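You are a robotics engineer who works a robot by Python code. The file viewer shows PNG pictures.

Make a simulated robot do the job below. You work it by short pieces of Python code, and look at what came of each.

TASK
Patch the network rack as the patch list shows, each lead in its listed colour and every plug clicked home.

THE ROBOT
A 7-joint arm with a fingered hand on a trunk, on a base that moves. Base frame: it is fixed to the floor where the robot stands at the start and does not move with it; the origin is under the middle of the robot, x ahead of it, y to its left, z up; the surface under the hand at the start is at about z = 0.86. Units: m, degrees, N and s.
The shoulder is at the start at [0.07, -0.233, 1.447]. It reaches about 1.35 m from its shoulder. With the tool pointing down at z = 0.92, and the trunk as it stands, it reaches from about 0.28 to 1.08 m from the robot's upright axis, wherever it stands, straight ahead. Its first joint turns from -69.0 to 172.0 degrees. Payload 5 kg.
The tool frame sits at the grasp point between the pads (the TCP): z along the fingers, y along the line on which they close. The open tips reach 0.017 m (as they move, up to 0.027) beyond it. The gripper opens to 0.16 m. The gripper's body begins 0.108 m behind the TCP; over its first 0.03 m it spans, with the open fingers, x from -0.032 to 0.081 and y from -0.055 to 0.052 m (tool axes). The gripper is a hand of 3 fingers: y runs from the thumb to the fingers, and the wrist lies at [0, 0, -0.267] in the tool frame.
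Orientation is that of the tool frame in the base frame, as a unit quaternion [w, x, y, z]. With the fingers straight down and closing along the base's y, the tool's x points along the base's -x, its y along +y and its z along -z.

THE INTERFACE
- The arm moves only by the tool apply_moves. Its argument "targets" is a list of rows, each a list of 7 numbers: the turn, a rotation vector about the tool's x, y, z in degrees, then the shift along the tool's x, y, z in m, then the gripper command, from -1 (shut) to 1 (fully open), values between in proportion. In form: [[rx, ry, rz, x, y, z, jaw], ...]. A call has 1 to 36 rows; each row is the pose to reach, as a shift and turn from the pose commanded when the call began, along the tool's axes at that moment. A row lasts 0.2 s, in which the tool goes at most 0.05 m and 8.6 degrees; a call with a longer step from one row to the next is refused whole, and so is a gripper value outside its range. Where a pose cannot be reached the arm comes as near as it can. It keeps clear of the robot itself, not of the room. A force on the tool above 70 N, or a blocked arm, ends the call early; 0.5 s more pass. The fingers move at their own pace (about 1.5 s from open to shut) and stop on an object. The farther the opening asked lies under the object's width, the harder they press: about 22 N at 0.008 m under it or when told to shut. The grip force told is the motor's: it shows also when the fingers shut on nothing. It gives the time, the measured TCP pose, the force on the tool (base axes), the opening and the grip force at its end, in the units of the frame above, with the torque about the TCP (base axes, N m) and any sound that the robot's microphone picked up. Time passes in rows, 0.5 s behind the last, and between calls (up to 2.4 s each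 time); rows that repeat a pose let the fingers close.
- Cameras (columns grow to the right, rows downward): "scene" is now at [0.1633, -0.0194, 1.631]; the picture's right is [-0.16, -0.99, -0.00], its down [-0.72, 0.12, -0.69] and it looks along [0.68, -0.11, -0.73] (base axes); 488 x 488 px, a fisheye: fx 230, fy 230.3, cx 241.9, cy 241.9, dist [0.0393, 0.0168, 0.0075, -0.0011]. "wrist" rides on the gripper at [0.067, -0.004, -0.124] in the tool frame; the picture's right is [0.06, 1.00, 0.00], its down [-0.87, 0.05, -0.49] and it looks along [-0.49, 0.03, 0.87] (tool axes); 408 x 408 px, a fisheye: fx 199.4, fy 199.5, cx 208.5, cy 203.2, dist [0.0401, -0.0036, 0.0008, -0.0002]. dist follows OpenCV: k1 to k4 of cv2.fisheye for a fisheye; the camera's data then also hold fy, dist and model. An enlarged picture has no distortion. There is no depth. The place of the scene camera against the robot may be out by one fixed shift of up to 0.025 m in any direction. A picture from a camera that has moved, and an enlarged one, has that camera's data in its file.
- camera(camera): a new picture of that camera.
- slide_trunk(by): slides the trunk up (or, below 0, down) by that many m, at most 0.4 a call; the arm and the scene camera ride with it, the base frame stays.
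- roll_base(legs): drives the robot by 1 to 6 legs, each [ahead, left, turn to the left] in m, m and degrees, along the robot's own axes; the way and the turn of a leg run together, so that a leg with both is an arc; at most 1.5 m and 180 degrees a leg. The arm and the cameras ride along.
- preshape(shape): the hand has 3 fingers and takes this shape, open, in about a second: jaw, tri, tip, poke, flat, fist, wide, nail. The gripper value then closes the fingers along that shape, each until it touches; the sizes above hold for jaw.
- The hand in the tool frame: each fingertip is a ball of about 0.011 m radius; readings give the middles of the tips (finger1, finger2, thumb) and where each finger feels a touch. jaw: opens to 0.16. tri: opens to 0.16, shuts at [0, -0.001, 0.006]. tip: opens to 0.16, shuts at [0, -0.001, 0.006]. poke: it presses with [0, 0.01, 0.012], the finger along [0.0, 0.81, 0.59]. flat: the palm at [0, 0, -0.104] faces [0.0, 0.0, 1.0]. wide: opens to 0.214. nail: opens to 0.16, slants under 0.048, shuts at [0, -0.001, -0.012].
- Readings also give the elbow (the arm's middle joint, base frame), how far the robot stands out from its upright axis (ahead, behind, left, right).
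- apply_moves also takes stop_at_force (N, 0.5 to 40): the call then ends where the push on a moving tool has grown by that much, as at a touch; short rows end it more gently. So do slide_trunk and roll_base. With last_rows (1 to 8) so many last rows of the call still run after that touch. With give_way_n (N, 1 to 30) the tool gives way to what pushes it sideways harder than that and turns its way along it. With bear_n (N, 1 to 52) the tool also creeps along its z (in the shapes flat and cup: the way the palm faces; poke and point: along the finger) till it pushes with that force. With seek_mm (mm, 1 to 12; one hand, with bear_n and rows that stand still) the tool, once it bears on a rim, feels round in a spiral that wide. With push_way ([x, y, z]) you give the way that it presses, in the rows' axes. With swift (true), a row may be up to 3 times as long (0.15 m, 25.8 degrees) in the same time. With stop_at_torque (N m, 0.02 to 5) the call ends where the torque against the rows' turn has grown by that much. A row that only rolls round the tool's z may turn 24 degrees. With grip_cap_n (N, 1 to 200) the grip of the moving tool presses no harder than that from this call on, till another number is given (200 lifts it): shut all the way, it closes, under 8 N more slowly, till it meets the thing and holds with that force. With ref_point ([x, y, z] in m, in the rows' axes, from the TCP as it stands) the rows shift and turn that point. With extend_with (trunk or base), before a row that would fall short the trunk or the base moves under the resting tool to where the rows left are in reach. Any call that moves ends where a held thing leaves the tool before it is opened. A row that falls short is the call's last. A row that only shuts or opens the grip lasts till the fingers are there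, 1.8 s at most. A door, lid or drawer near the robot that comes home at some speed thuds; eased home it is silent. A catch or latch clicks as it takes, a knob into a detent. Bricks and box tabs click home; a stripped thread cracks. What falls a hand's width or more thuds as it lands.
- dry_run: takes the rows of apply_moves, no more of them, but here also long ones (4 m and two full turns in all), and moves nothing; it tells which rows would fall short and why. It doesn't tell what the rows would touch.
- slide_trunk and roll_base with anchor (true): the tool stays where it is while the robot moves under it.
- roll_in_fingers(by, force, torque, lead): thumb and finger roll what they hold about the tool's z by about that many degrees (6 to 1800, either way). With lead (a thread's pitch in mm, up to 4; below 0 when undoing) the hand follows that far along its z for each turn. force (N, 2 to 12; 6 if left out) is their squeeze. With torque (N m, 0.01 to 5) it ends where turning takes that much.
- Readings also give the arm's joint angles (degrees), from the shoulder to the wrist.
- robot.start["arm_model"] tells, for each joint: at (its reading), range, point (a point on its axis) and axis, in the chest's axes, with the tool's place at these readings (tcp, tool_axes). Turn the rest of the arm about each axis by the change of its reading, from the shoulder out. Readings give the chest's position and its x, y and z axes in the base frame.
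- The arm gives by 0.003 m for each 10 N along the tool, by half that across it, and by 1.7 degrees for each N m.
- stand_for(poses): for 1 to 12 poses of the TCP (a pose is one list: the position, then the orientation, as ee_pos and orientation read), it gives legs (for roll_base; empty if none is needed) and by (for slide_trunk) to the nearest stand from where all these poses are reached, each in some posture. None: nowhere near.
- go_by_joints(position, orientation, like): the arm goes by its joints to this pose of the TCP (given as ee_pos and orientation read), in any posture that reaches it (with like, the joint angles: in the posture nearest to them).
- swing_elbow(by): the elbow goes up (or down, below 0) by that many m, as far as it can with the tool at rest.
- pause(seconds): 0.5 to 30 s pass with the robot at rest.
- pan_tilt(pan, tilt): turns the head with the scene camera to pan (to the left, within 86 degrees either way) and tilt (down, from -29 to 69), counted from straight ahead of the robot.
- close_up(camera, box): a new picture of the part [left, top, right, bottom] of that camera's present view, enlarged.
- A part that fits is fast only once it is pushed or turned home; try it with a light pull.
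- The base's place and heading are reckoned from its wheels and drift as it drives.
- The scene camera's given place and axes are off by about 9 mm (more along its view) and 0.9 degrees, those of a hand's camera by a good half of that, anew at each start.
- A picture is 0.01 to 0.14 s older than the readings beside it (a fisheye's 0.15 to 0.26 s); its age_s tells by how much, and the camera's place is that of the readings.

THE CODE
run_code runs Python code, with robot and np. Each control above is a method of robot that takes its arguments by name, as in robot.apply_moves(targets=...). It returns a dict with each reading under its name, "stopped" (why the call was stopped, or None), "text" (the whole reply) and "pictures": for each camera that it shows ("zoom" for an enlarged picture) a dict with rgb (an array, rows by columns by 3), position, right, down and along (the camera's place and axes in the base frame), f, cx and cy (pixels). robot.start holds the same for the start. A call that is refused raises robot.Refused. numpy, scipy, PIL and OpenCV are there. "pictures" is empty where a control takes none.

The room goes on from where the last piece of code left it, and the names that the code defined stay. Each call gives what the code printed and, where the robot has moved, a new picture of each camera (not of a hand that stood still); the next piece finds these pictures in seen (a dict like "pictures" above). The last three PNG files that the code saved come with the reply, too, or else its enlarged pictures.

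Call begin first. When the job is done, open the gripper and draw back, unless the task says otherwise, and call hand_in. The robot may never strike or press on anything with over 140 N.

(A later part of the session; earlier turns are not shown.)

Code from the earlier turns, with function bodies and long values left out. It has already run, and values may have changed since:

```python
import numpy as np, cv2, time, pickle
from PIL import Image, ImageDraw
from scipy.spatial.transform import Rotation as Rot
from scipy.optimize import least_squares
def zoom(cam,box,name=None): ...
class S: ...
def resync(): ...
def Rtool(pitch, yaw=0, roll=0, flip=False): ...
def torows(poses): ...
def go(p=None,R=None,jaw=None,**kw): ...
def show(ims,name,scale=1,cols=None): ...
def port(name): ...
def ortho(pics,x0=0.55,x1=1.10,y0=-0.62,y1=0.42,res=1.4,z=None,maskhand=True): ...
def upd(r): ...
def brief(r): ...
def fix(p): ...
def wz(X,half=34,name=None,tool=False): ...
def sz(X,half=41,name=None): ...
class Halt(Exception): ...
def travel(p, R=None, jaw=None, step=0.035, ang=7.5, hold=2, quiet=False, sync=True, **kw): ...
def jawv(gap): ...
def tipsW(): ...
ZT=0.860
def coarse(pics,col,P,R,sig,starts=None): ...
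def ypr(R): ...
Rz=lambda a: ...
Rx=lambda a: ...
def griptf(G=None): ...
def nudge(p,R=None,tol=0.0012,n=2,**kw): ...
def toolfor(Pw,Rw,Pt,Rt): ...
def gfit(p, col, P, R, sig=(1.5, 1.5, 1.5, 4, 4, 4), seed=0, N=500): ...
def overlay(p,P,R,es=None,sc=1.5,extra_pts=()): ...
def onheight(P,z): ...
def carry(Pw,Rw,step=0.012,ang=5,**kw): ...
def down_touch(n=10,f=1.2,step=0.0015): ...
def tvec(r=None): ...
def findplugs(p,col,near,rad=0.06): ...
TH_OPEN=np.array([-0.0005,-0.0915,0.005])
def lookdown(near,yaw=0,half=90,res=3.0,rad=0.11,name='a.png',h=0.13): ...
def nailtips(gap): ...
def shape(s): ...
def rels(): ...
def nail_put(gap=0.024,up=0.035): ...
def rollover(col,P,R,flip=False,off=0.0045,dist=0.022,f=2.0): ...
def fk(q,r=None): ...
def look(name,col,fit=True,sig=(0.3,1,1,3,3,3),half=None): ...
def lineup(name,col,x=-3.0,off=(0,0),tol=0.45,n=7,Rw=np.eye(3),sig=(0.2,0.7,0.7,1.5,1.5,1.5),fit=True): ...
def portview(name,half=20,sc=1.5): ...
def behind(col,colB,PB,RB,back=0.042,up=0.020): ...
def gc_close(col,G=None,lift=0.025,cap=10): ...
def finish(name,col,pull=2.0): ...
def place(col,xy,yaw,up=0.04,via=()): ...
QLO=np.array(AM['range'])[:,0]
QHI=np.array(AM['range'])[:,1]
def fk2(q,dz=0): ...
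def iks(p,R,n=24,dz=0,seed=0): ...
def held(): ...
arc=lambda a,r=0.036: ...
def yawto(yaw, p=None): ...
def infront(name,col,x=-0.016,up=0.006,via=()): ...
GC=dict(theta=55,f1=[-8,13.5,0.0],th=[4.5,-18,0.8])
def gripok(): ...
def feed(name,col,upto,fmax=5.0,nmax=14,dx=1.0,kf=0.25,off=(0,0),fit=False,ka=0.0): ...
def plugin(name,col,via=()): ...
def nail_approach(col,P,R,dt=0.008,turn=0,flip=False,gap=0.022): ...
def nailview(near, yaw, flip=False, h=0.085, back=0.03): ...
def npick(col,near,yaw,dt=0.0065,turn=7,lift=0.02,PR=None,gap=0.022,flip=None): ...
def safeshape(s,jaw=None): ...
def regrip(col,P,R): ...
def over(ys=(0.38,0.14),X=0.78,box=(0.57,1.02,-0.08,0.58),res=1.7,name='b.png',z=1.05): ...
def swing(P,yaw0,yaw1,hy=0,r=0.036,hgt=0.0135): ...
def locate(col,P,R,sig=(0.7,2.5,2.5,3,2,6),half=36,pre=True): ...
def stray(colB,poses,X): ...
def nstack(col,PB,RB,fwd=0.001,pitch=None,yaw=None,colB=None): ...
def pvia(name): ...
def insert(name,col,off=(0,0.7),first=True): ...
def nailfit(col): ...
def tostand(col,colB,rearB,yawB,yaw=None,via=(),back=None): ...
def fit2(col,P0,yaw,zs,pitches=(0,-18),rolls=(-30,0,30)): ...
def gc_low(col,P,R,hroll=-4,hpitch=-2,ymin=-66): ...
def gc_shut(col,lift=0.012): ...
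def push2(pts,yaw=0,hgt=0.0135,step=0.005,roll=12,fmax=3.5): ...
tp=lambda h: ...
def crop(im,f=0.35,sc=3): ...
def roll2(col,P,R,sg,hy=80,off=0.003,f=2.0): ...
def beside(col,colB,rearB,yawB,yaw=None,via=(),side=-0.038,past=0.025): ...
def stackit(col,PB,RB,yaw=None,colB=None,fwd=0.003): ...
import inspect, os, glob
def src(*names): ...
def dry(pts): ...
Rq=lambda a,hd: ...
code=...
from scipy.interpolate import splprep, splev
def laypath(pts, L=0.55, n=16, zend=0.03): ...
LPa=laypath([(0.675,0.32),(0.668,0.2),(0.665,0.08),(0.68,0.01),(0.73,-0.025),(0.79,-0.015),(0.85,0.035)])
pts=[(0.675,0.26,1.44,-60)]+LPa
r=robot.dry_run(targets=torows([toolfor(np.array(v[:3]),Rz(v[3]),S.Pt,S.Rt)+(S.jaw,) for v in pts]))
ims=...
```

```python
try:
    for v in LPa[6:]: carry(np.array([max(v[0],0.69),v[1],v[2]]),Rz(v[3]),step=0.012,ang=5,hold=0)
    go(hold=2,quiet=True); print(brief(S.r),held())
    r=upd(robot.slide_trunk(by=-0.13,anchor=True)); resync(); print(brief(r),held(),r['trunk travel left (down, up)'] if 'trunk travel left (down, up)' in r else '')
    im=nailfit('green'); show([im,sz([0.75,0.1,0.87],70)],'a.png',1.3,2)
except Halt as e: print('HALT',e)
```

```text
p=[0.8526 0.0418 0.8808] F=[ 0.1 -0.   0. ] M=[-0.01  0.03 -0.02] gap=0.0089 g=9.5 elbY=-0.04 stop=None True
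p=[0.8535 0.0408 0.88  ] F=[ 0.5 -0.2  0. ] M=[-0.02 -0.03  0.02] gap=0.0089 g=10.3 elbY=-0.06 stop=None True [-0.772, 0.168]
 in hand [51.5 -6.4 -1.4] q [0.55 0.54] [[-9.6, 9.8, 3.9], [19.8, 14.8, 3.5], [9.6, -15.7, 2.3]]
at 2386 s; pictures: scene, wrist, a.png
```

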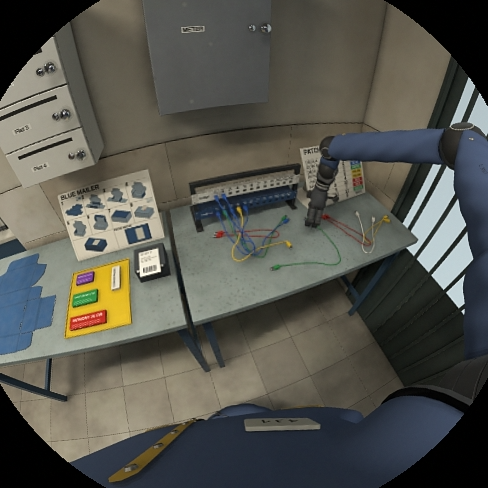

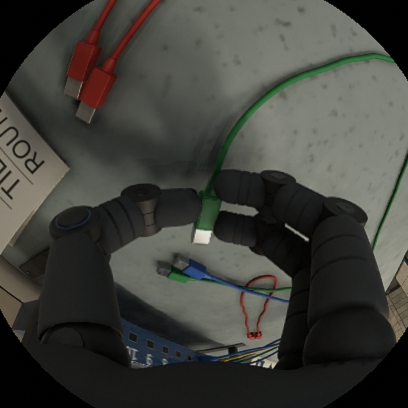

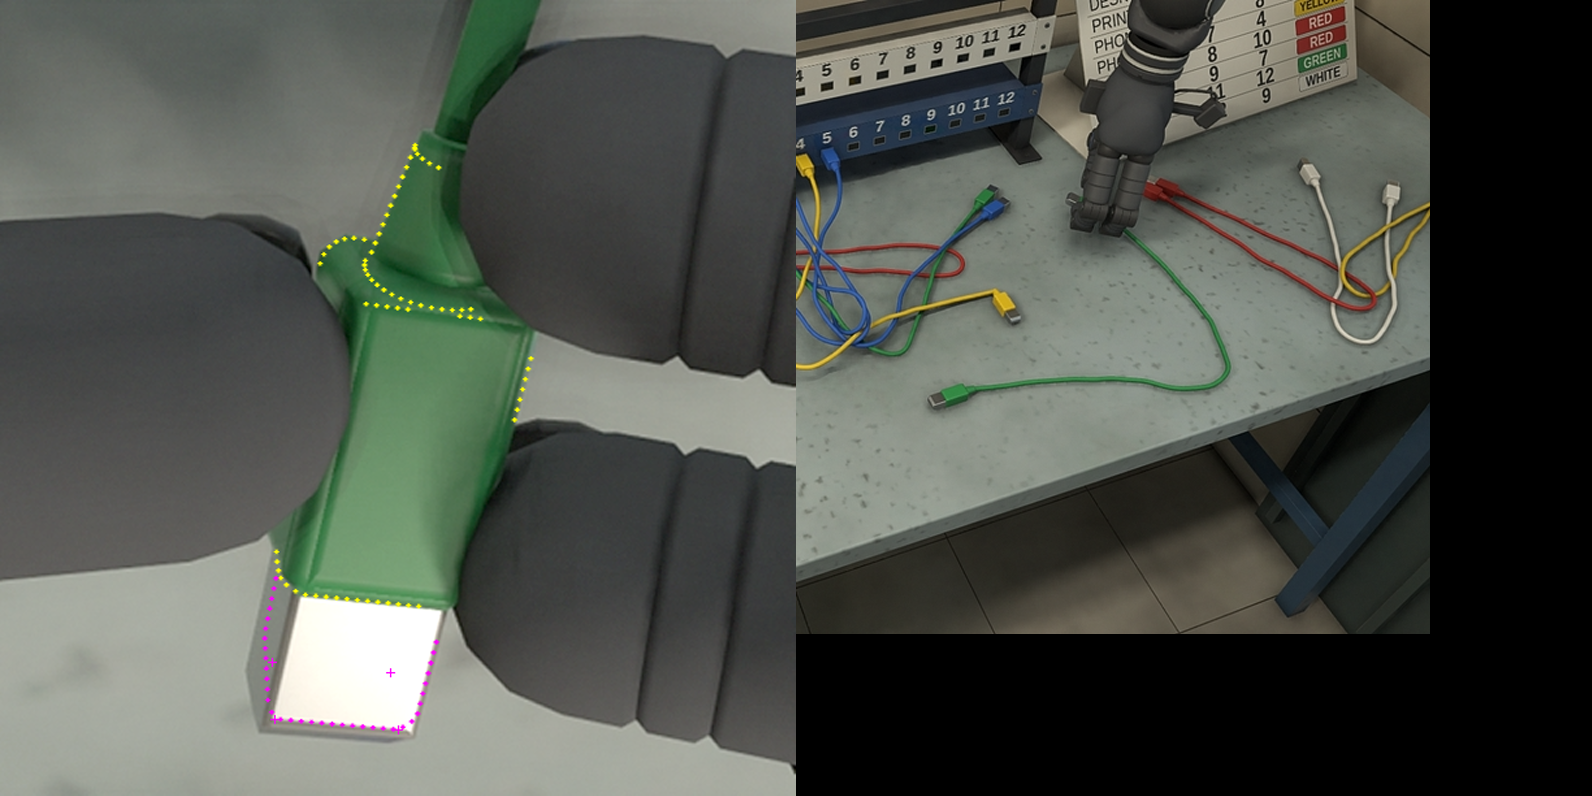

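```python
try:
    P,R,im=place('green',(0.845,0.035),48,up=0.022); G2P=(P,R); show([im],'a.png')
    over(ys=(0.33,0.08),X=0.78,box=(0.57,1.02,-0.15,0.55),res=2.2,z=1.10)
except Halt as e: print('HALT',e)
```

```text
plug [0.8504 0.0368 0.8677] ypr [25.   7.1  1. ] q 0.30
at 2403 s; pictures: scene, wrist, a.png, b.png
```

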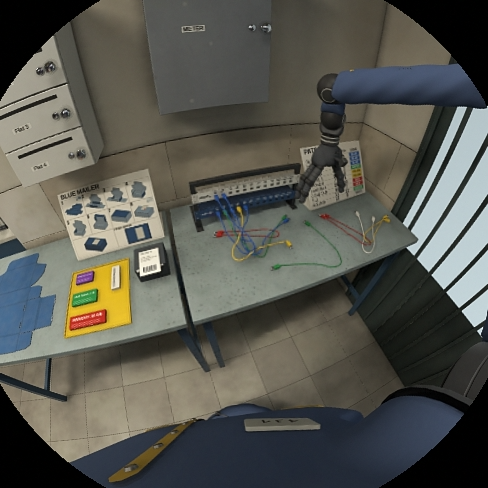

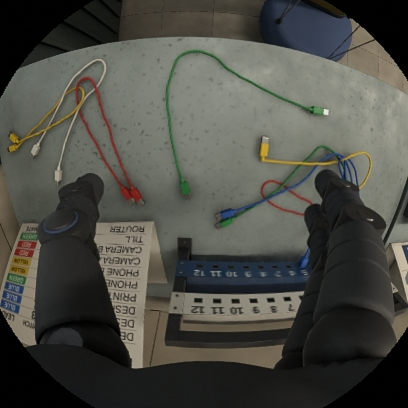

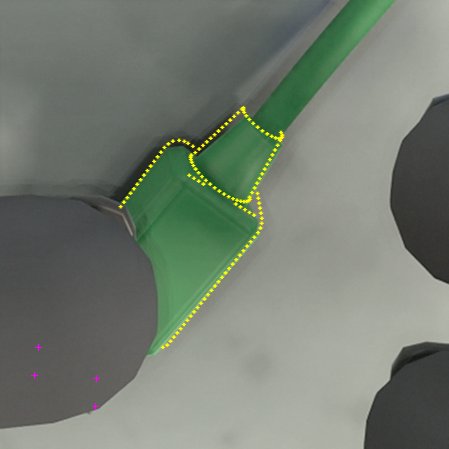

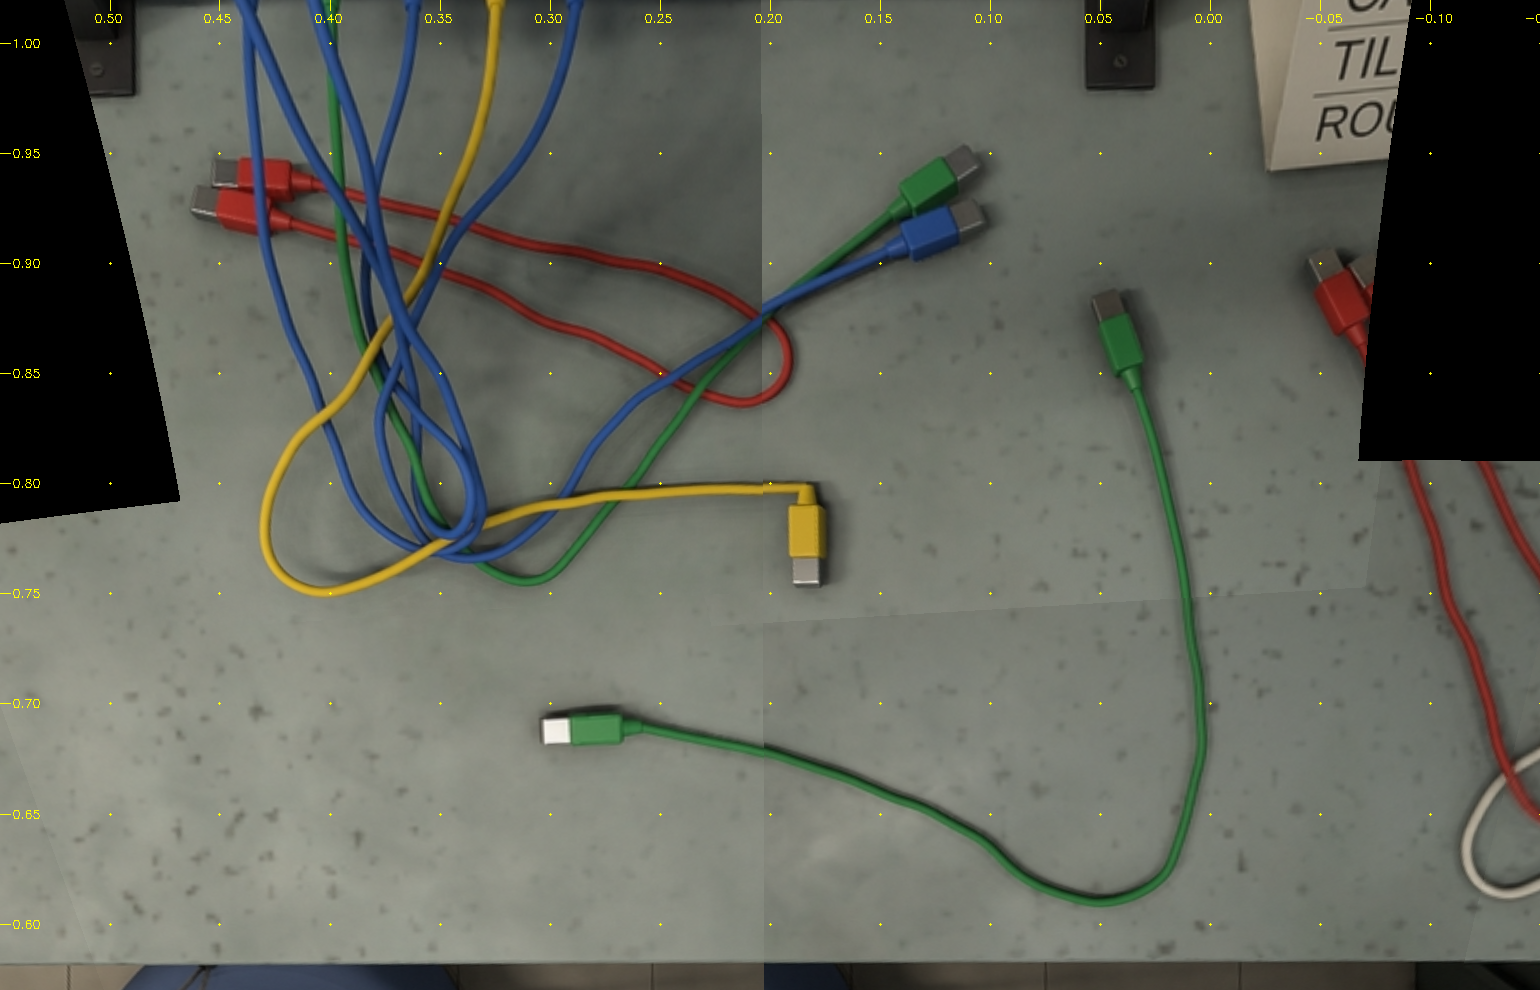

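```python
u=Rz(-72)[:2,0]; n=-Rz(-72)[:2,1]; p0=np.array([0.9105,0.150])
try:
    push2([p0,p0+n*0.012+u*0.006,p0+n*0.025+u*0.020,p0+n*0.042+u*0.024,p0+n*0.090+u*0.016],yaw=80)
    im=lookdown((0.84,0.17),rad=0.125)
except Halt as e: print('HALT',e)
```

```text
push [-1.5  1.9  3.9] [0.8294 0.1065 0.8752] [ 0.4 -0.2  1.9] None
at 2422 s; pictures: scene, wrist, a.png
```

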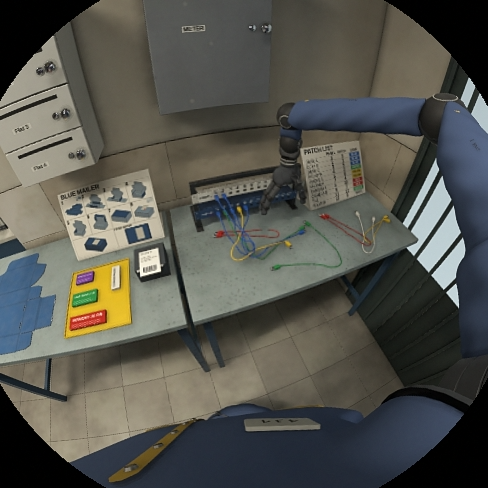

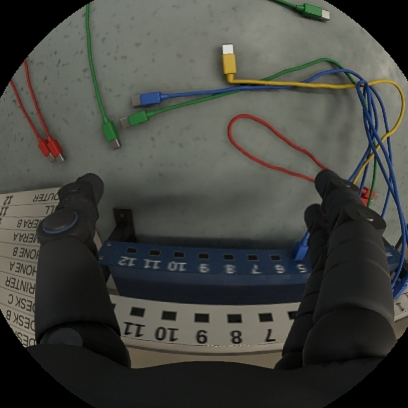

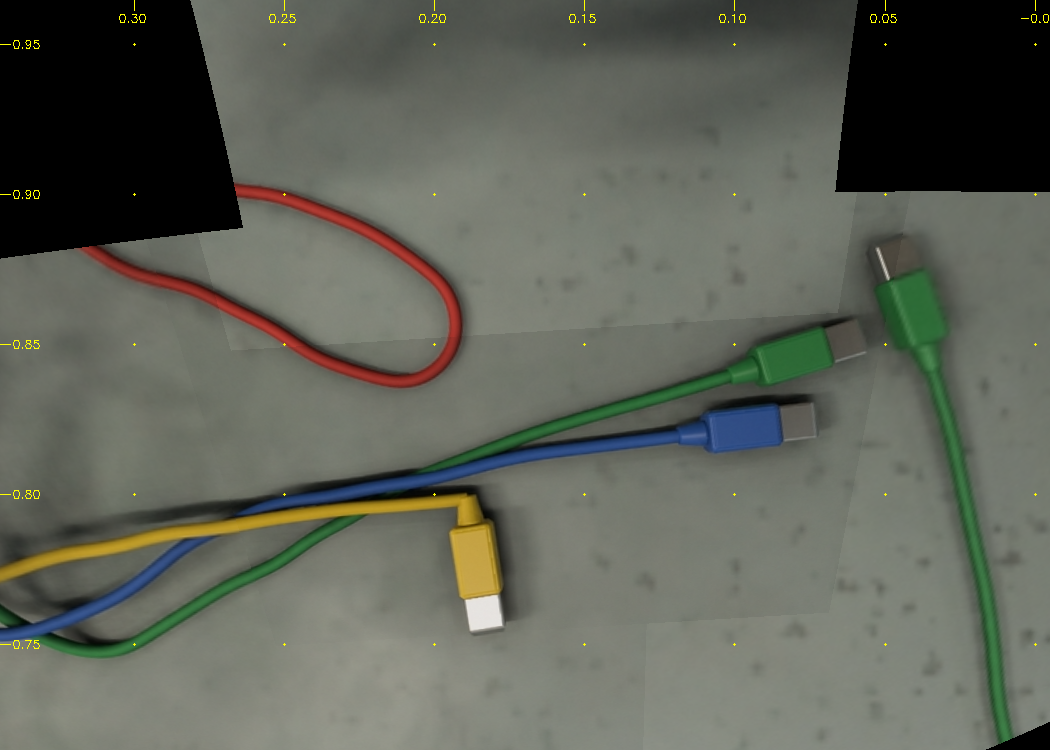

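```python
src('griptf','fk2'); print(QLO,QHI,S.r['joint angles'])
gp,gR,gap=griptf(GC); print(gp,ypr(gR@Rtool(0).T),gap)
for yaw in (-66,-75,-85,-95):
    for dz in (0,0.12,-0.15):
        Rl=Rz(yaw); o=iks(np.array([0.83,0.10,ZT+0.018])+Rl@gp,Rl@gR,n=10,dz=dz)
        print(yaw,dz,len(o),[(np.round(q).astype(int).tolist(),np.round(e,2).tolist()) for q,e in o[-1:]])
```

```text
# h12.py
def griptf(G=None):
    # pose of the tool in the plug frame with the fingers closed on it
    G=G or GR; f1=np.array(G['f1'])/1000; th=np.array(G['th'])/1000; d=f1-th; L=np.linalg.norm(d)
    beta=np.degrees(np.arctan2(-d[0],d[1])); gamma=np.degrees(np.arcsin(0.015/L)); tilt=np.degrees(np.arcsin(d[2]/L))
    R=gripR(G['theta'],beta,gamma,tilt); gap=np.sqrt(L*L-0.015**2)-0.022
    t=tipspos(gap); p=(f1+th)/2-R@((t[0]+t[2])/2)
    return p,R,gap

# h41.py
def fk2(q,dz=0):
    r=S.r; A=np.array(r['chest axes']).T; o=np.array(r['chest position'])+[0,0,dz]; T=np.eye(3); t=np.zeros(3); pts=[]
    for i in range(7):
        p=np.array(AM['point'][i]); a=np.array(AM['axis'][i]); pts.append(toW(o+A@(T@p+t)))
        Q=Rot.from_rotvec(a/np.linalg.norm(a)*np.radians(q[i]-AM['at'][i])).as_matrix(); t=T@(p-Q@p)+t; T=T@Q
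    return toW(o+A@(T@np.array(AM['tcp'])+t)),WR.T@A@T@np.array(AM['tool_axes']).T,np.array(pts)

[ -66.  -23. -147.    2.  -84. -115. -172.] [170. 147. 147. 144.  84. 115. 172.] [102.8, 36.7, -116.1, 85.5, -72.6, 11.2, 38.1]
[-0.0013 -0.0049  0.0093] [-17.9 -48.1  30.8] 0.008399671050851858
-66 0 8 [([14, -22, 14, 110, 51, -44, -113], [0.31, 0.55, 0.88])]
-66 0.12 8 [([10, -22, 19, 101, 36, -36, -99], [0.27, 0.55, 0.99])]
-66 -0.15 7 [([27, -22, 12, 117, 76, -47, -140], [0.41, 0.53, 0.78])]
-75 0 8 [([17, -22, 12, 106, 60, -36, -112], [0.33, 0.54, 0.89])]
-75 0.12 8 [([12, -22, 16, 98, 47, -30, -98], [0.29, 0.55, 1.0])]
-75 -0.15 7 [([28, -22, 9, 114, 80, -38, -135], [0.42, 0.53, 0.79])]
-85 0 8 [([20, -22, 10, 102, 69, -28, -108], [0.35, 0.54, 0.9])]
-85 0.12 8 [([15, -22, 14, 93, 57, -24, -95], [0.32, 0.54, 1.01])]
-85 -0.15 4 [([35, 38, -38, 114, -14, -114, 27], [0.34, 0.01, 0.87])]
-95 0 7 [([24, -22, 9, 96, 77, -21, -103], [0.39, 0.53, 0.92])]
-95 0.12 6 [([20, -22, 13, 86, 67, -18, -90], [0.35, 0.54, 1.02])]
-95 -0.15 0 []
at 2422 s; pictures: none, as the robot has not moved
```

```python
def ik1(p,R,q0,dz=0):
    def f(q):
        a,b,_=fk2(q,dz); return np.r_[(a-p)*1000,np.degrees(Rot.from_matrix(R.T@b).as_rotvec())*3,(q-q0)*1e-2]
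    o=least_squares(f,np.clip(q0,QLO+1.1,QHI-1.1),bounds=(QLO+1,QHI-1),max_nfev=100); return o.x,np.linalg.norm(o.fun[:6]),fk2(o.x,dz)[2][3]
for dz in (0,0.15,-0.15,-0.3):
    q=np.array(S.r['joint angles'])
    for yaw in (0,-30,-50,-66,-75,-85,-95,-105):
        Rl=Rz(yaw); q,err,e=ik1(np.array([0.83,0.10,ZT+0.018])+Rl@gp,Rl@gR,q,dz)
        if yaw<-45: print(dz,yaw,np.round(q).astype(int).tolist(),'err %.1f'%err,np.round(e,2))
```

```text
0 -50 [68, 60, -99, 114, -22, -68, 59] err 0.0 [ 0.32 -0.13  1.26]
0 -66 [35, 50, -55, 111, -24, -87, 45] err 0.0 [ 0.27 -0.07  1.08]
0 -75 [33, 45, -51, 109, -21, -96, 44] err 0.0 [ 0.29 -0.04  1.04]
0 -85 [34, 40, -50, 105, -19, -104, 45] err 0.0 [ 0.31 -0.01  1.02]
0 -95 [35, 36, -49, 101, -16, -112, 47] err 0.0 [0.34 0.02 1.01]
0 -105 [39, 37, -56, 99, 0, -114, 42] err 14.1 [0.36 0.01 1.03]
0.15 -50 [57, 54, -104, 102, 12, -64, 35] err 0.0 [ 0.33 -0.1   1.32]
0.15 -66 [47, 49, -88, 99, 8, -79, 38] err 0.0 [ 0.33 -0.07  1.26]
0.15 -75 [43, 45, -82, 97, 8, -87, 38] err 0.0 [ 0.33 -0.04  1.23]
0.15 -85 [41, 41, -77, 93, 10, -94, 39] err 0.0 [ 0.35 -0.01  1.2 ]
0.15 -95 [41, 37, -73, 89, 12, -101, 39] err 0.0 [0.36 0.02 1.18]
0.15 -105 [41, 33, -70, 84, 14, -108, 41] err 0.0 [0.38 0.05 1.17]
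-0.15 -50 [94, 57, -110, 121, -62, -60, 98] err 0.0 [ 0.36 -0.13  1.24]
-0.15 -66 [108, 37, -131, 117, -83, -50, 146] err 0.0 [ 0.5  -0.01  1.35]
-0.15 -75 [113, 27, -140, 113, -83, -40, 160] err 0.0 [0.55 0.06 1.4 ]
-0.15 -85 [114, 19, -144, 109, -83, -28, 169] err 0.0 [0.58 0.12 1.42]
-0.15 -95 [114, 16, -146, 104, -83, -17, 171] err 8.3 [0.59 0.16 1.43]
-0.15 -105 [114, 14, -146, 98, -83, -7, 171] err 18.5 [0.6  0.17 1.43]
-0.3 -50 [112, 56, -112, 124, -76, -47, 109] err 0.0 [ 0.35 -0.12  1.2 ]
-0.3 -66 [124, 37, -132, 121, -83, -37, 142] err 0.0 [ 0.44 -0.01  1.32]
-0.3 -75 [127, 28, -139, 118, -83, -29, 154] err 0.0 [0.48 0.06 1.37]
-0.3 -85 [128, 20, -144, 113, -83, -19, 162] err 0.0 [0.51 0.12 1.39]
-0.3 -95 [128, 16, -146, 108, -83, -10, 167] err 4.0 [0.53 0.16 1.4 ]
-0.3 -105 [128, 15, -146, 104, -83, -2, 170] err 16.6 [0.53 0.17 1.39]
at 2422 s; pictures: none, as the robot has not moved
```

```python
try:
    travel([0.80,0.10,1.02],Rtool(0,yaw=-30),jaw=jawv(0.04),quiet=True)
    for dzz in (0,0.14):
        if dzz: r=upd(robot.slide_trunk(by=dzz,anchor=True)); resync()
        print(S.r['joint angles'],np.round(S.elbow,2))
        poses=[(np.array([0.79,0.10,ZT+0.10])+Rz(y)@gp,Rz(y)@gR,S.jaw) for y in (-30,-50,-60,-70,-80,-90,-100)]
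        print(robot.dry_run(targets=torows(poses))['text'][:300].split('\n')[0])
except Halt as e: print('HALT',e)
```

```text
[107.5, 47.7, -117.2, 96.2, -75.0, 9.4, 66.8] [ 0.43 -0.08  1.49]
would fall short: row 6, 7 (row 6: joint 3, 5, 7 at its end (1 is at the shoulder); short by 0.002 m and 10.0 degrees; the last pose is in reach with the trunk moved by 0.15 m; with extend_with the robot looks for a place from which the rows are in reach)
[98.1, 45.9, -120.4, 92.6, -65.5, 3.9, 66.0] [ 0.45 -0.07  1.56]
every row is in reach
at 2426 s; pictures: scene, wrist
```

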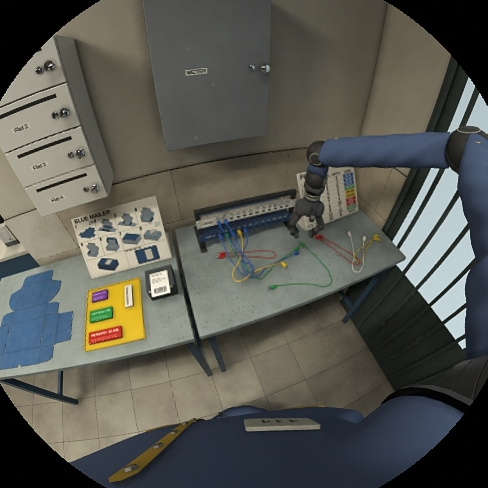

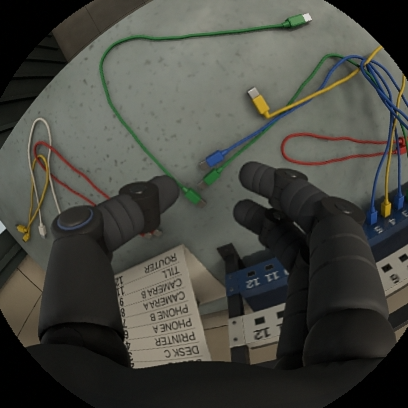

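```python
try:
    for y in (-40,-60,-75,-90,-100):
        r=travel(np.array([0.79,0.10,ZT+0.09])+Rz(y)@gp,Rz(y)@gR,quiet=True); print(y,S.r['joint angles'],np.round(S.elbow,2),np.round(S.F,1))
    resync(); print(robot.dry_run(targets=torows([(np.array([0.79,0.10,ZT+0.012])+Rz(y)@gp,Rz(y)@gR,S.jaw) for y in (-100,-105,-110)]))['text'][:300].split('\n')[0])
except Halt as e: print('HALT',e)
```

```text
-40 [77.2, 60.6, -124.7, 114.4, 11.7, -58.5, 37.4] [ 0.31 -0.14  1.43] [1.3 0.2 1.4]
-60 [62.0, 56.2, -99.0, 112.7, -22.1, -78.6, 67.0] [ 0.33 -0.12  1.36] [-0.3 -0.3  0.7]
-75 [33.8, 46.9, -58.1, 108.3, -34.5, -94.6, 63.8] [ 0.28 -0.04  1.19] [ 0.4 -0.2  0.2]
-90 [29.3, 38.9, -48.9, 103.5, -29.2, -106.4, 60.0] [0.29 0.01 1.14] [ 0.1 -0.4  0. ]
-100 [29.3, 34.3, -46.1, 99.2, -25.3, -113.8, 60.1] [0.31 0.04 1.12] [-0.1  0.2 -0. ]
every row is in reach
at 2433 s; pictures: scene, wrist
```

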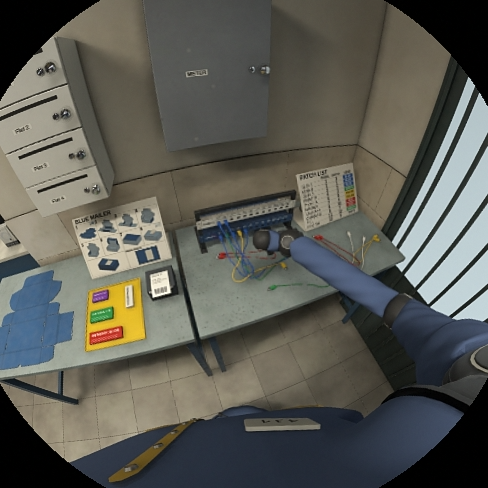

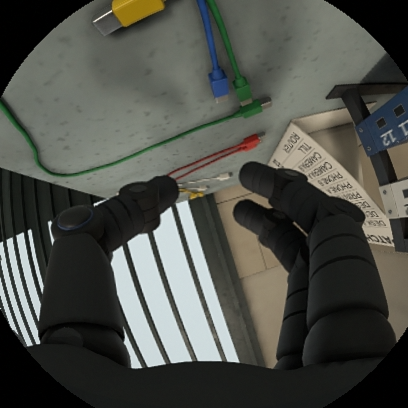

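```python
try:
    for p,y in (([0.79,0.10,0.96],-75),([0.80,0.14,1.0],-45),([0.84,0.2,1.03],-15),([0.86,0.28,1.06],0)):
        r=travel(np.array(p)+Rz(y)@gp,Rz(y)@gR,quiet=True); print(y,S.r['joint angles'],np.round(S.elbow,2),np.round(S.F,1))
    resync(); print(robot.dry_run(targets=torows([(port(n)-[0.025,0,0]+gp,gR,S.jaw) for n in ('P3','P12','S12','S7')]))['text'][:300].split('\n')[0])
    r=travel([0.80,0.15,1.05],Rtool(0,yaw=0),quiet=True); print(S.r['joint angles'],np.round(S.elbow,2))
except Halt as e: print('HALT',e)
```

```text
-75 [32.8, 47.3, -56.2, 109.6, -33.9, -94.7, 61.9] [ 0.28 -0.05  1.19] [ 0.2  0.4 -0. ]
-45 [72.6, 59.3, -111.3, 118.8, -4.9, -69.2, 47.9] [ 0.32 -0.14  1.41] [0.2 0.1 0. ]
-15 [79.0, 62.3, -114.7, 116.3, -0.4, -38.7, 27.0] [ 0.31 -0.14  1.45] [-0.2  0.2 -0.1]
0 [83.5, 58.8, -115.4, 115.7, -4.2, -27.9, 23.2] [ 0.34 -0.13  1.47] [ 0.   0.8 -0.2]
every row is in reach
[102.8, 43.9, -121.7, 97.5, -65.8, 5.8, 42.5] [ 0.47 -0.06  1.59]
at 2443 s; pictures: scene, wrist
```

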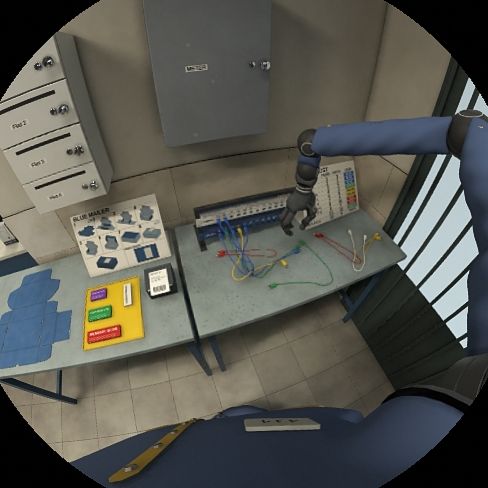

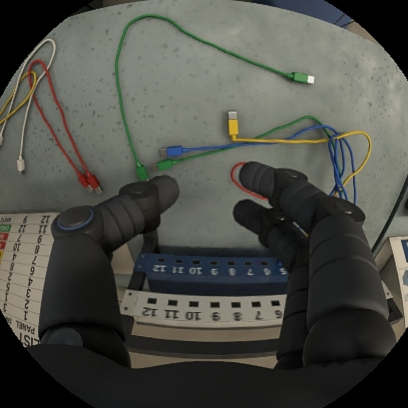

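```python
code='''
def flatfit(col,near,yaw,rad=0.04):
    z=wz([near[0],near[1],ZT],70); c=findplugs(z,col,near,rad); P0,y=c[0]
    if yaw is not None and abs((y-yaw+180)%360-180)>90: P0=P0+Rz(y)@[0.022,0,0]; y+=180
    z=wz(P0+Rz(y)@[0.013,0,0],36); o=[]
    for roll in (0,90):
        P,R,sc=coarse([z],col,P0,Rz(y)@Rx(roll),(3,2,0.7,3,3,4)); P,R,inf=gfit(z,col,P,R,(0.7,1,1,4,2,2.5)); a=ypr(R)[2]
        o.append((inf['q']-0.01*max(0,abs(a-roll)-5)+0.03*(roll==0),inf['q'],P,R))
    _,q,P,R=max(o,key=lambda a:a[0]); print('plug',P,'ypr',ypr(R),'q',np.round([a[1] for a in o],2)); return onheight(P,ZT+0.0065+0.001*(abs(ypr(R)[2])>45)),R,overlay(z,P,R,sc=1.1)
locate_any=flatfit
def wview(box,res=2.5,name='a.png'):
    pics=[fix(zoom('wrist',b)) for b in ([60,20,220,180],[190,20,350,180],[128,50,288,210],[128,130,288,290])]
    im=ortho(pics,*box,res)
    if name: Image.fromarray(im).save(name)
    return im
'''
open('h64.py','w').write(code); exec(code)
try:
    ims=npick('green',(0.688,0.279),88,flip=False)
    carry(np.array([0.680,0.34,ZT+0.03]),Rz(85),step=0.01,hold=0); carry(np.array([0.675,0.40,ZT+0.03]),Rz(85),step=0.01)
    show([ims[-1],sz([0.75,0.18,0.87],60)],'a.png',1.4,2)
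except Halt as e: print('HALT',e)
```

```text
plug [0.6901 0.2705 0.8659] ypr [92.4  4.7  1.1] q [0.62 0.58]
plug [0.6908 0.2698 0.8674] ypr [92.8  3.4  3.1] q 0.63
 down True F [-0.3 -0.6  2.2] [10.1  9.9 11.5]
 lifted p=[0.6899 0.2738 0.8787] F=[0.1 0.1 0.2] M=[-0.02  0.02  0.  ] gap=0.0071 g=10.3 elbY=-0.03 stop=None [[-1.9, -8.8, 2.6], [1.1, -8.9, 0.4], [-1.7, 9.0, 2.6]]
plug W [0.6899 0.2681 0.8881] ypr [91.9  2.6 -1.9] q 0.60 n 126 
 tips in plug [[-11.4, 11.0, 2.4], [19.0, 16.1, 4.3], [7.8, -16.3, 4.9]]
at 2464 s; pictures: scene, wrist, a.png
```

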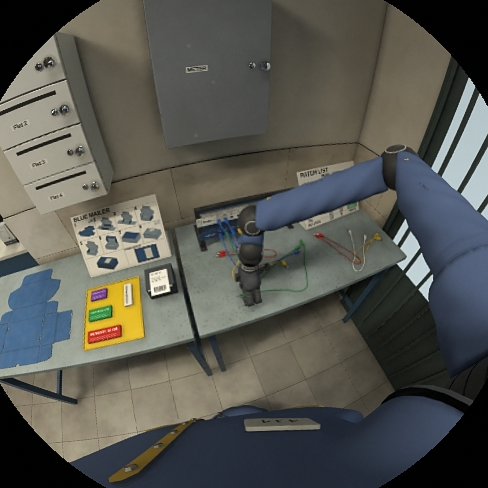

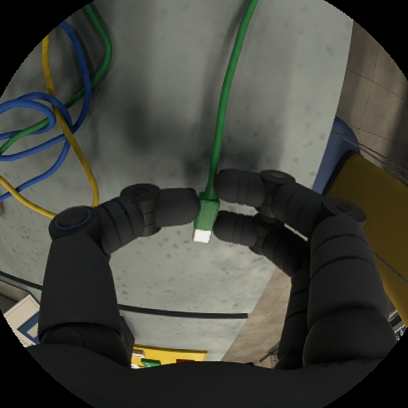

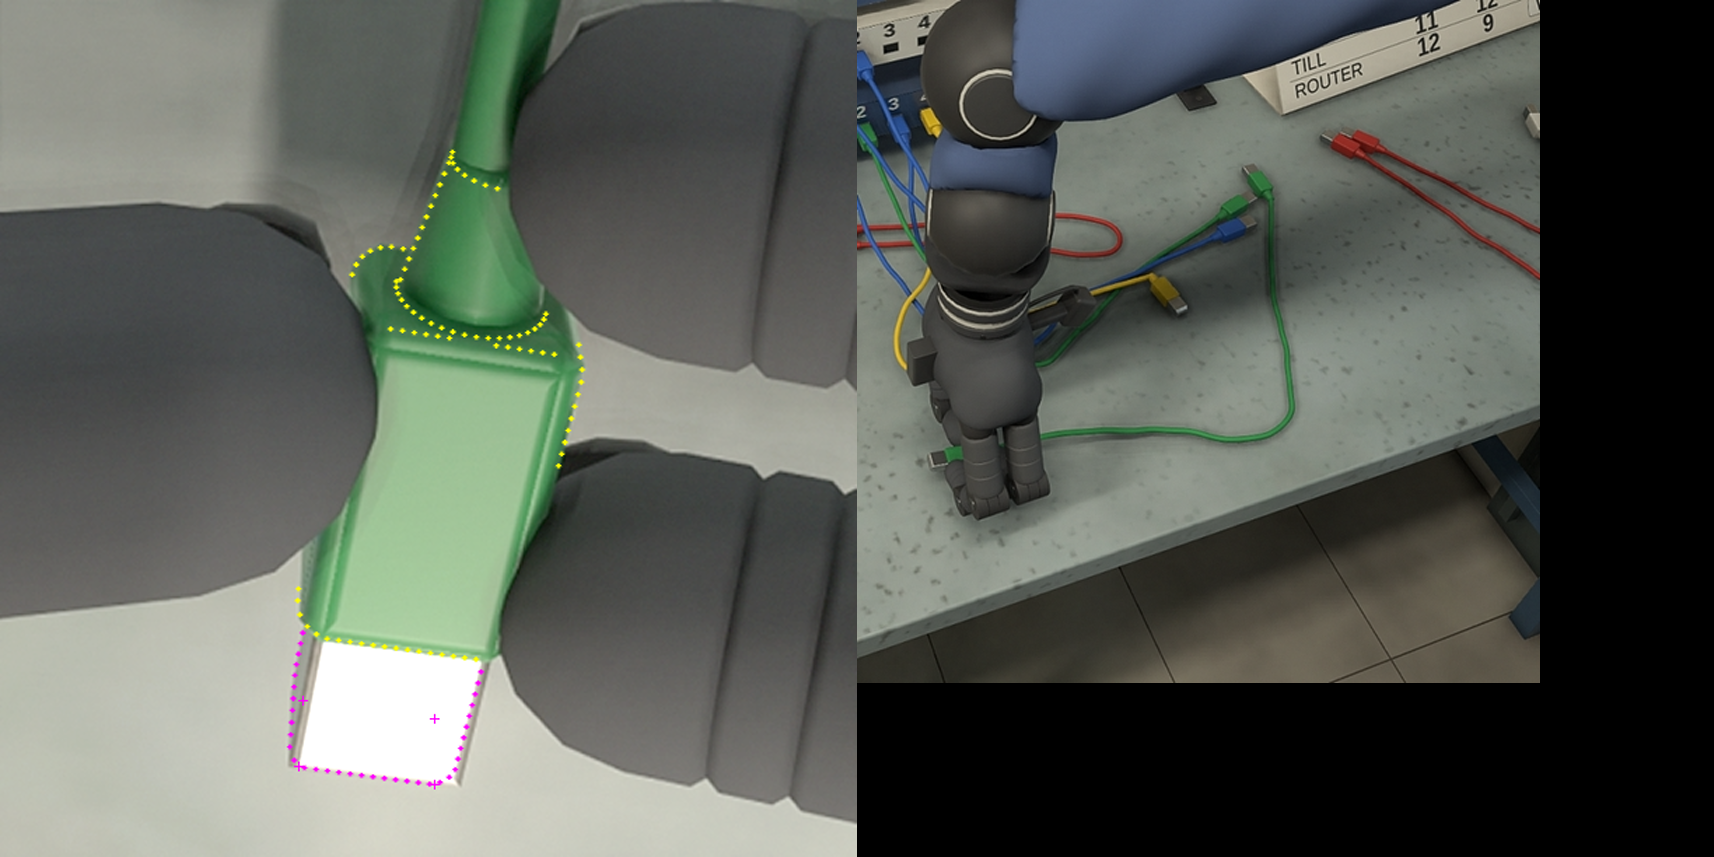

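```python
try:
    P,R,im=place('green',(0.678,0.432),84,up=0.022)
    over(ys=(0.33,0.10),X=0.78,box=(0.57,1.02,-0.15,0.55),res=2.2,z=1.10)
except Halt as e: print('HALT',e)
```

```text
plug [0.6798 0.4332 0.8663] ypr [86.  -2.6  2.3] q 0.64
at 2481 s; pictures: scene, wrist, b.png
```

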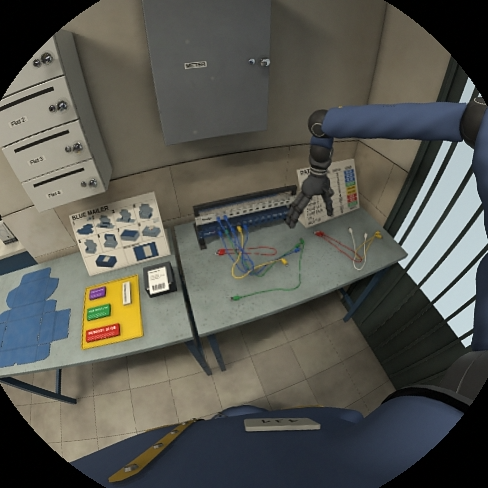

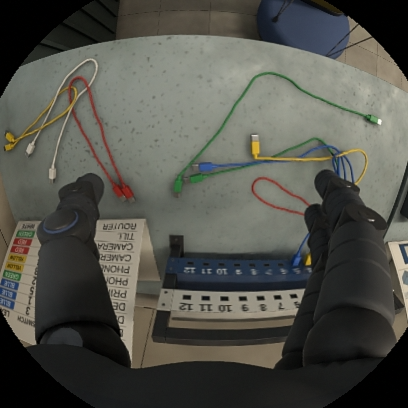

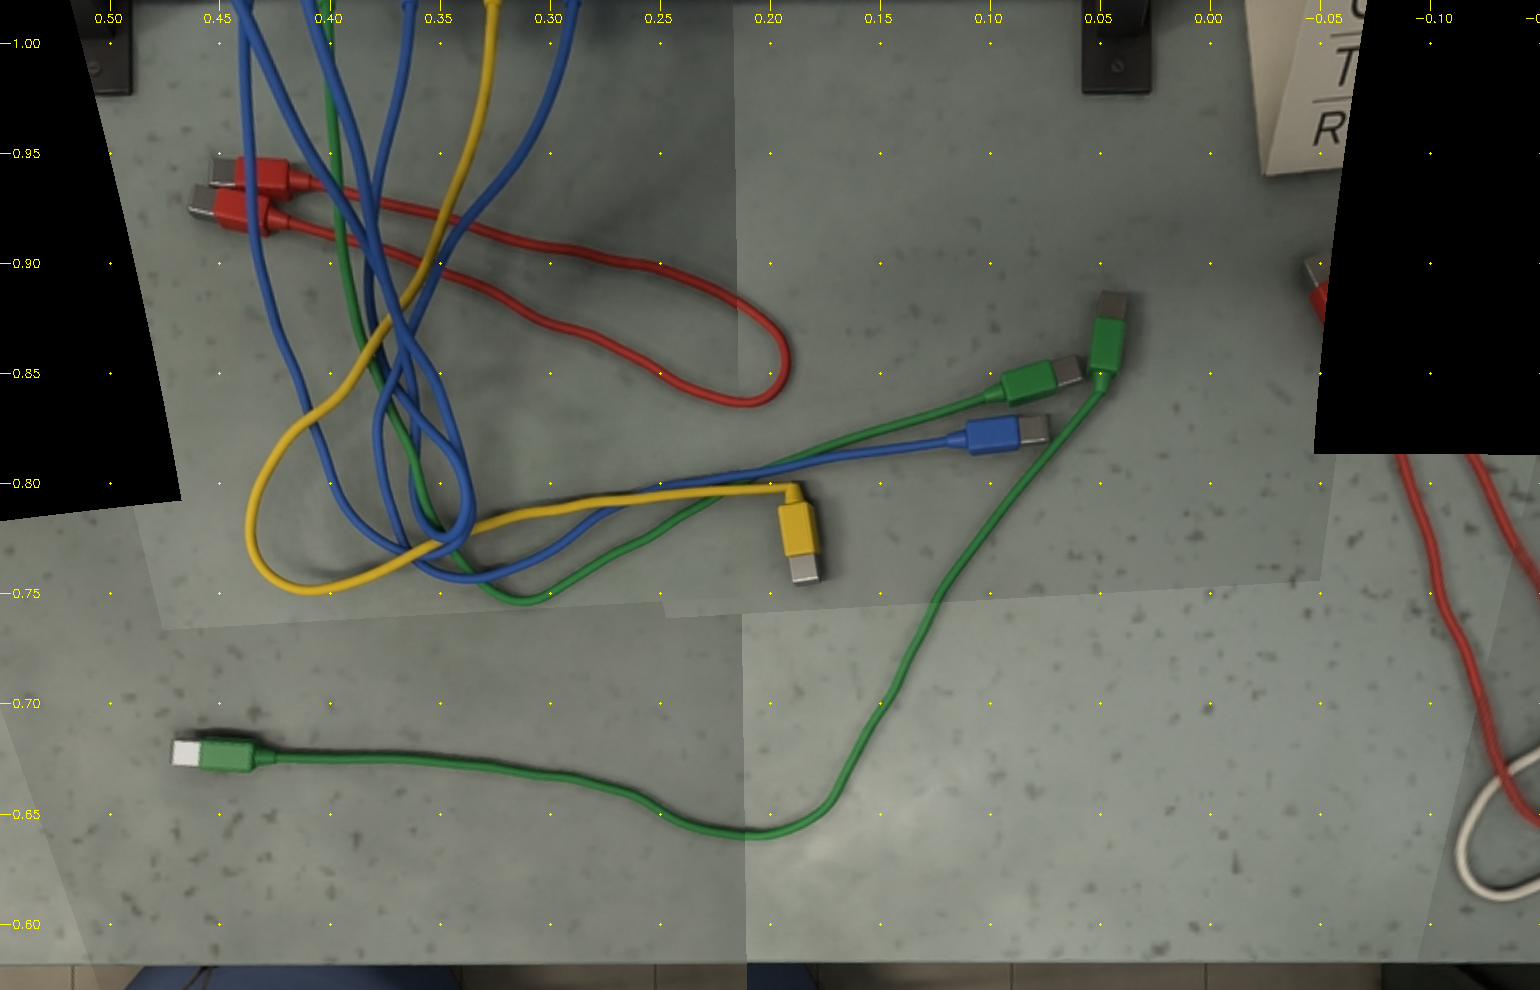

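```python
code='''
def thumbat(xy,yaw=80,roll=12,h=0.034):
    Rw=Rtool(0,yaw=yaw)@Rx(-roll)
    if (Rw@[0,1,0])[2]<0: Rw=Rtool(0,yaw=yaw)@Rx(roll)
    tp=lambda xy,h: np.array([xy[0],xy[1],ZT+h])-Rw@TH_OPEN
    if S.p[2]<ZT+0.06: travel([S.p[0],S.p[1],ZT+0.07],quiet=True,hold=0)
    safeshape('tip'); yawto(yaw); travel(tp(xy,0.12),Rw,jaw=1,quiet=True,hold=0); travel(tp(xy,0.055),Rw,quiet=True); nudge(tp(xy,h),Rw,tol=0.001,n=2); return tp
def thumbinfo(): 
    t=tvec()[2]; return np.round(tipsW()[2]-[0,0,ZT],4).tolist(),np.round(S.F,1).tolist(),None if t is None else np.round(S.R@(np.array(t)-S.tips[2])*1000,1).tolist()
'''
open('h65.py','w').write(code); exec(code)
try:
    tp=thumbat((0.835,0.084)); go(S.cp+[0,0,-0.005],hold=1,quiet=True)
    ok=down_touch(9,1.2,0.0012); print(ok,thumbinfo())
    ims=[sz([0.835,0.084,0.87],20)]
    go(S.cp+[0,0,0.001],hold=1,quiet=True); go(S.cp+[0.012,0.002,0],step=0.003,hold=2,quiet=True); print(thumbinfo()); ims.append(sz([0.835,0.084,0.87],20))
    show(ims,'a.png',1.3,2)
except Halt as e: print('HALT',e)
```

```text
Traceback (most recent call last):
  File "code214", line 13, in <module>
    tp=thumbat((0.835,0.084)); go(S.cp+[0,0,-0.005],hold=1,quiet=True)
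TypeError: 'numpy.float64' object is not callable
at 2486 s; pictures: scene, wrist
```

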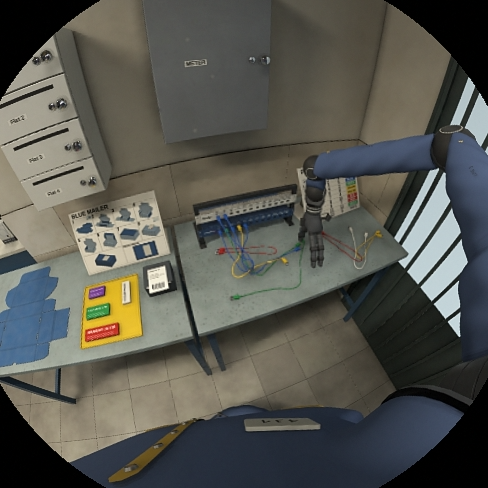

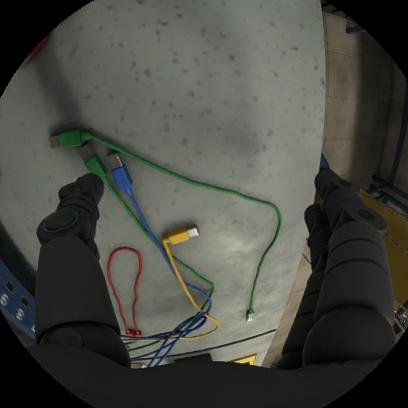

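```python
import re
def mend():
    last={}
    for f in sorted(glob.glob('h*.py'), key=lambda s:int(s[1:-3])):
        t=open(f).read()
        for m in re.finditer(r'^def (\w+)\(.*?(?=^\S|\Z)', t, flags=re.S|re.M): last[m.group(1)]=m.group(0)
    for k,s in last.items():
        if not callable(globals().get(k)): print('restoring',k); exec(s,globals())
mend(); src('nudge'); print(thumbinfo())
```

```text
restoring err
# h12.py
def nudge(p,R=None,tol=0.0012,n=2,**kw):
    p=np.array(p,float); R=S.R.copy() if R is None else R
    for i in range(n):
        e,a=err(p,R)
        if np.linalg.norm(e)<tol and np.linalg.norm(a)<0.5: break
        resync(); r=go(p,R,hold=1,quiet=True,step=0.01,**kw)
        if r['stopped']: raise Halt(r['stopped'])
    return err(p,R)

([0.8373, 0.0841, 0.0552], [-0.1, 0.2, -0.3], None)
at 2486 s; pictures: none, as the robot has not moved
```

```python
try:
    tp=thumbat((0.835,0.084)); go(S.cp+[0,0,-0.005],hold=1,quiet=True)
    ok=down_touch(9,1.2,0.0012); print(ok,thumbinfo())
    ims=[wz([0.835,0.084,0.87],30)]
    go(S.cp+[0,0,0.001],hold=1,quiet=True); go(S.cp+[0.012,0.002,0],step=0.003,hold=2,quiet=True); print(thumbinfo()); ims.append(wz([0.835,0.084,0.87],30))
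    show(ims,'a.png',1.3,2)
except Halt as e: print('HALT',e)
```

```text
True ([0.8354, 0.0833, 0.022], [-0.3, -0.5, 3.4], [8.4, -1.7, -10.3])
([0.8466, 0.0851, 0.0223], [-0.9, -0.1, 1.8], [0.6, -1.3, -10.8])
at 2497 s; pictures: scene, wrist, a.png
```

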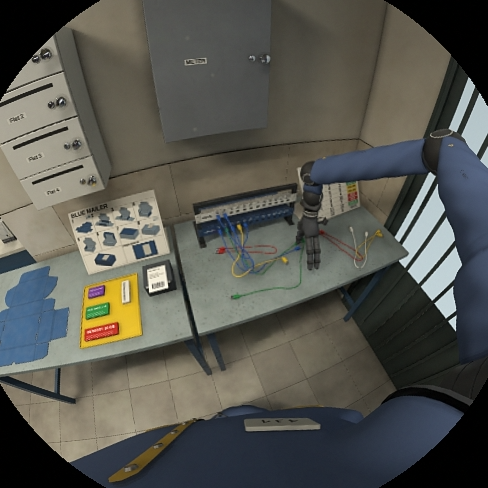

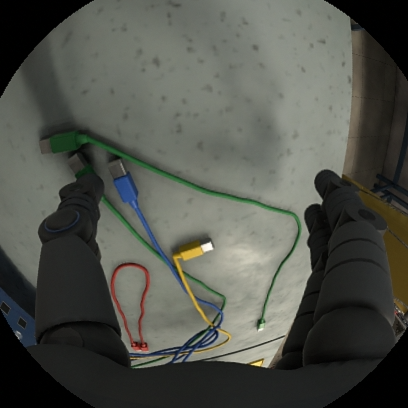

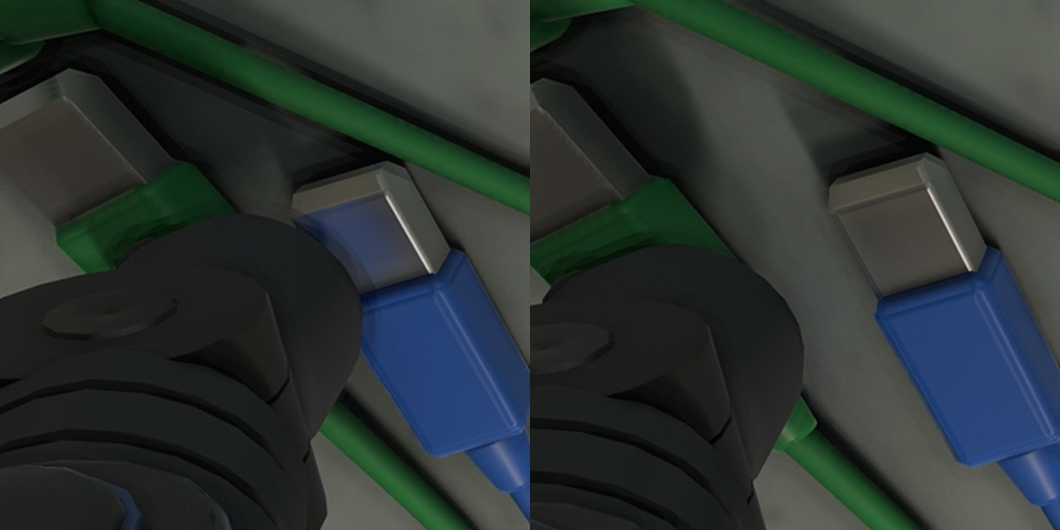

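```python
try:
    for d in ([0.010,0.004,-0.0003],[0.012,0.005,0],[0.014,0.006,0],[0.014,0.007,0]):
        go(S.cp+d,step=0.004,hold=1,quiet=True); print(thumbinfo())
    go(S.cp+[0,0,0.045],step=0.012,quiet=True)
    im=lookdown((0.83,0.14),rad=0.115)
except Halt as e: print('HALT',e)
```

```text
([0.8564, 0.0896, 0.0226], [-0.1, 0.1, 1.7], [3.8, -4.0, -9.8])
([0.8699, 0.0935, 0.0212], [0.3, 0.6, 0.3], [-3.5, -0.6, -9.8])
([0.8827, 0.1004, 0.0213], [0.1, -1.0, -1.0], None)
([0.8957, 0.1067, 0.022], [0.3, 0.3, 0.1], None)
at 2506 s; pictures: scene, wrist, a.png
```

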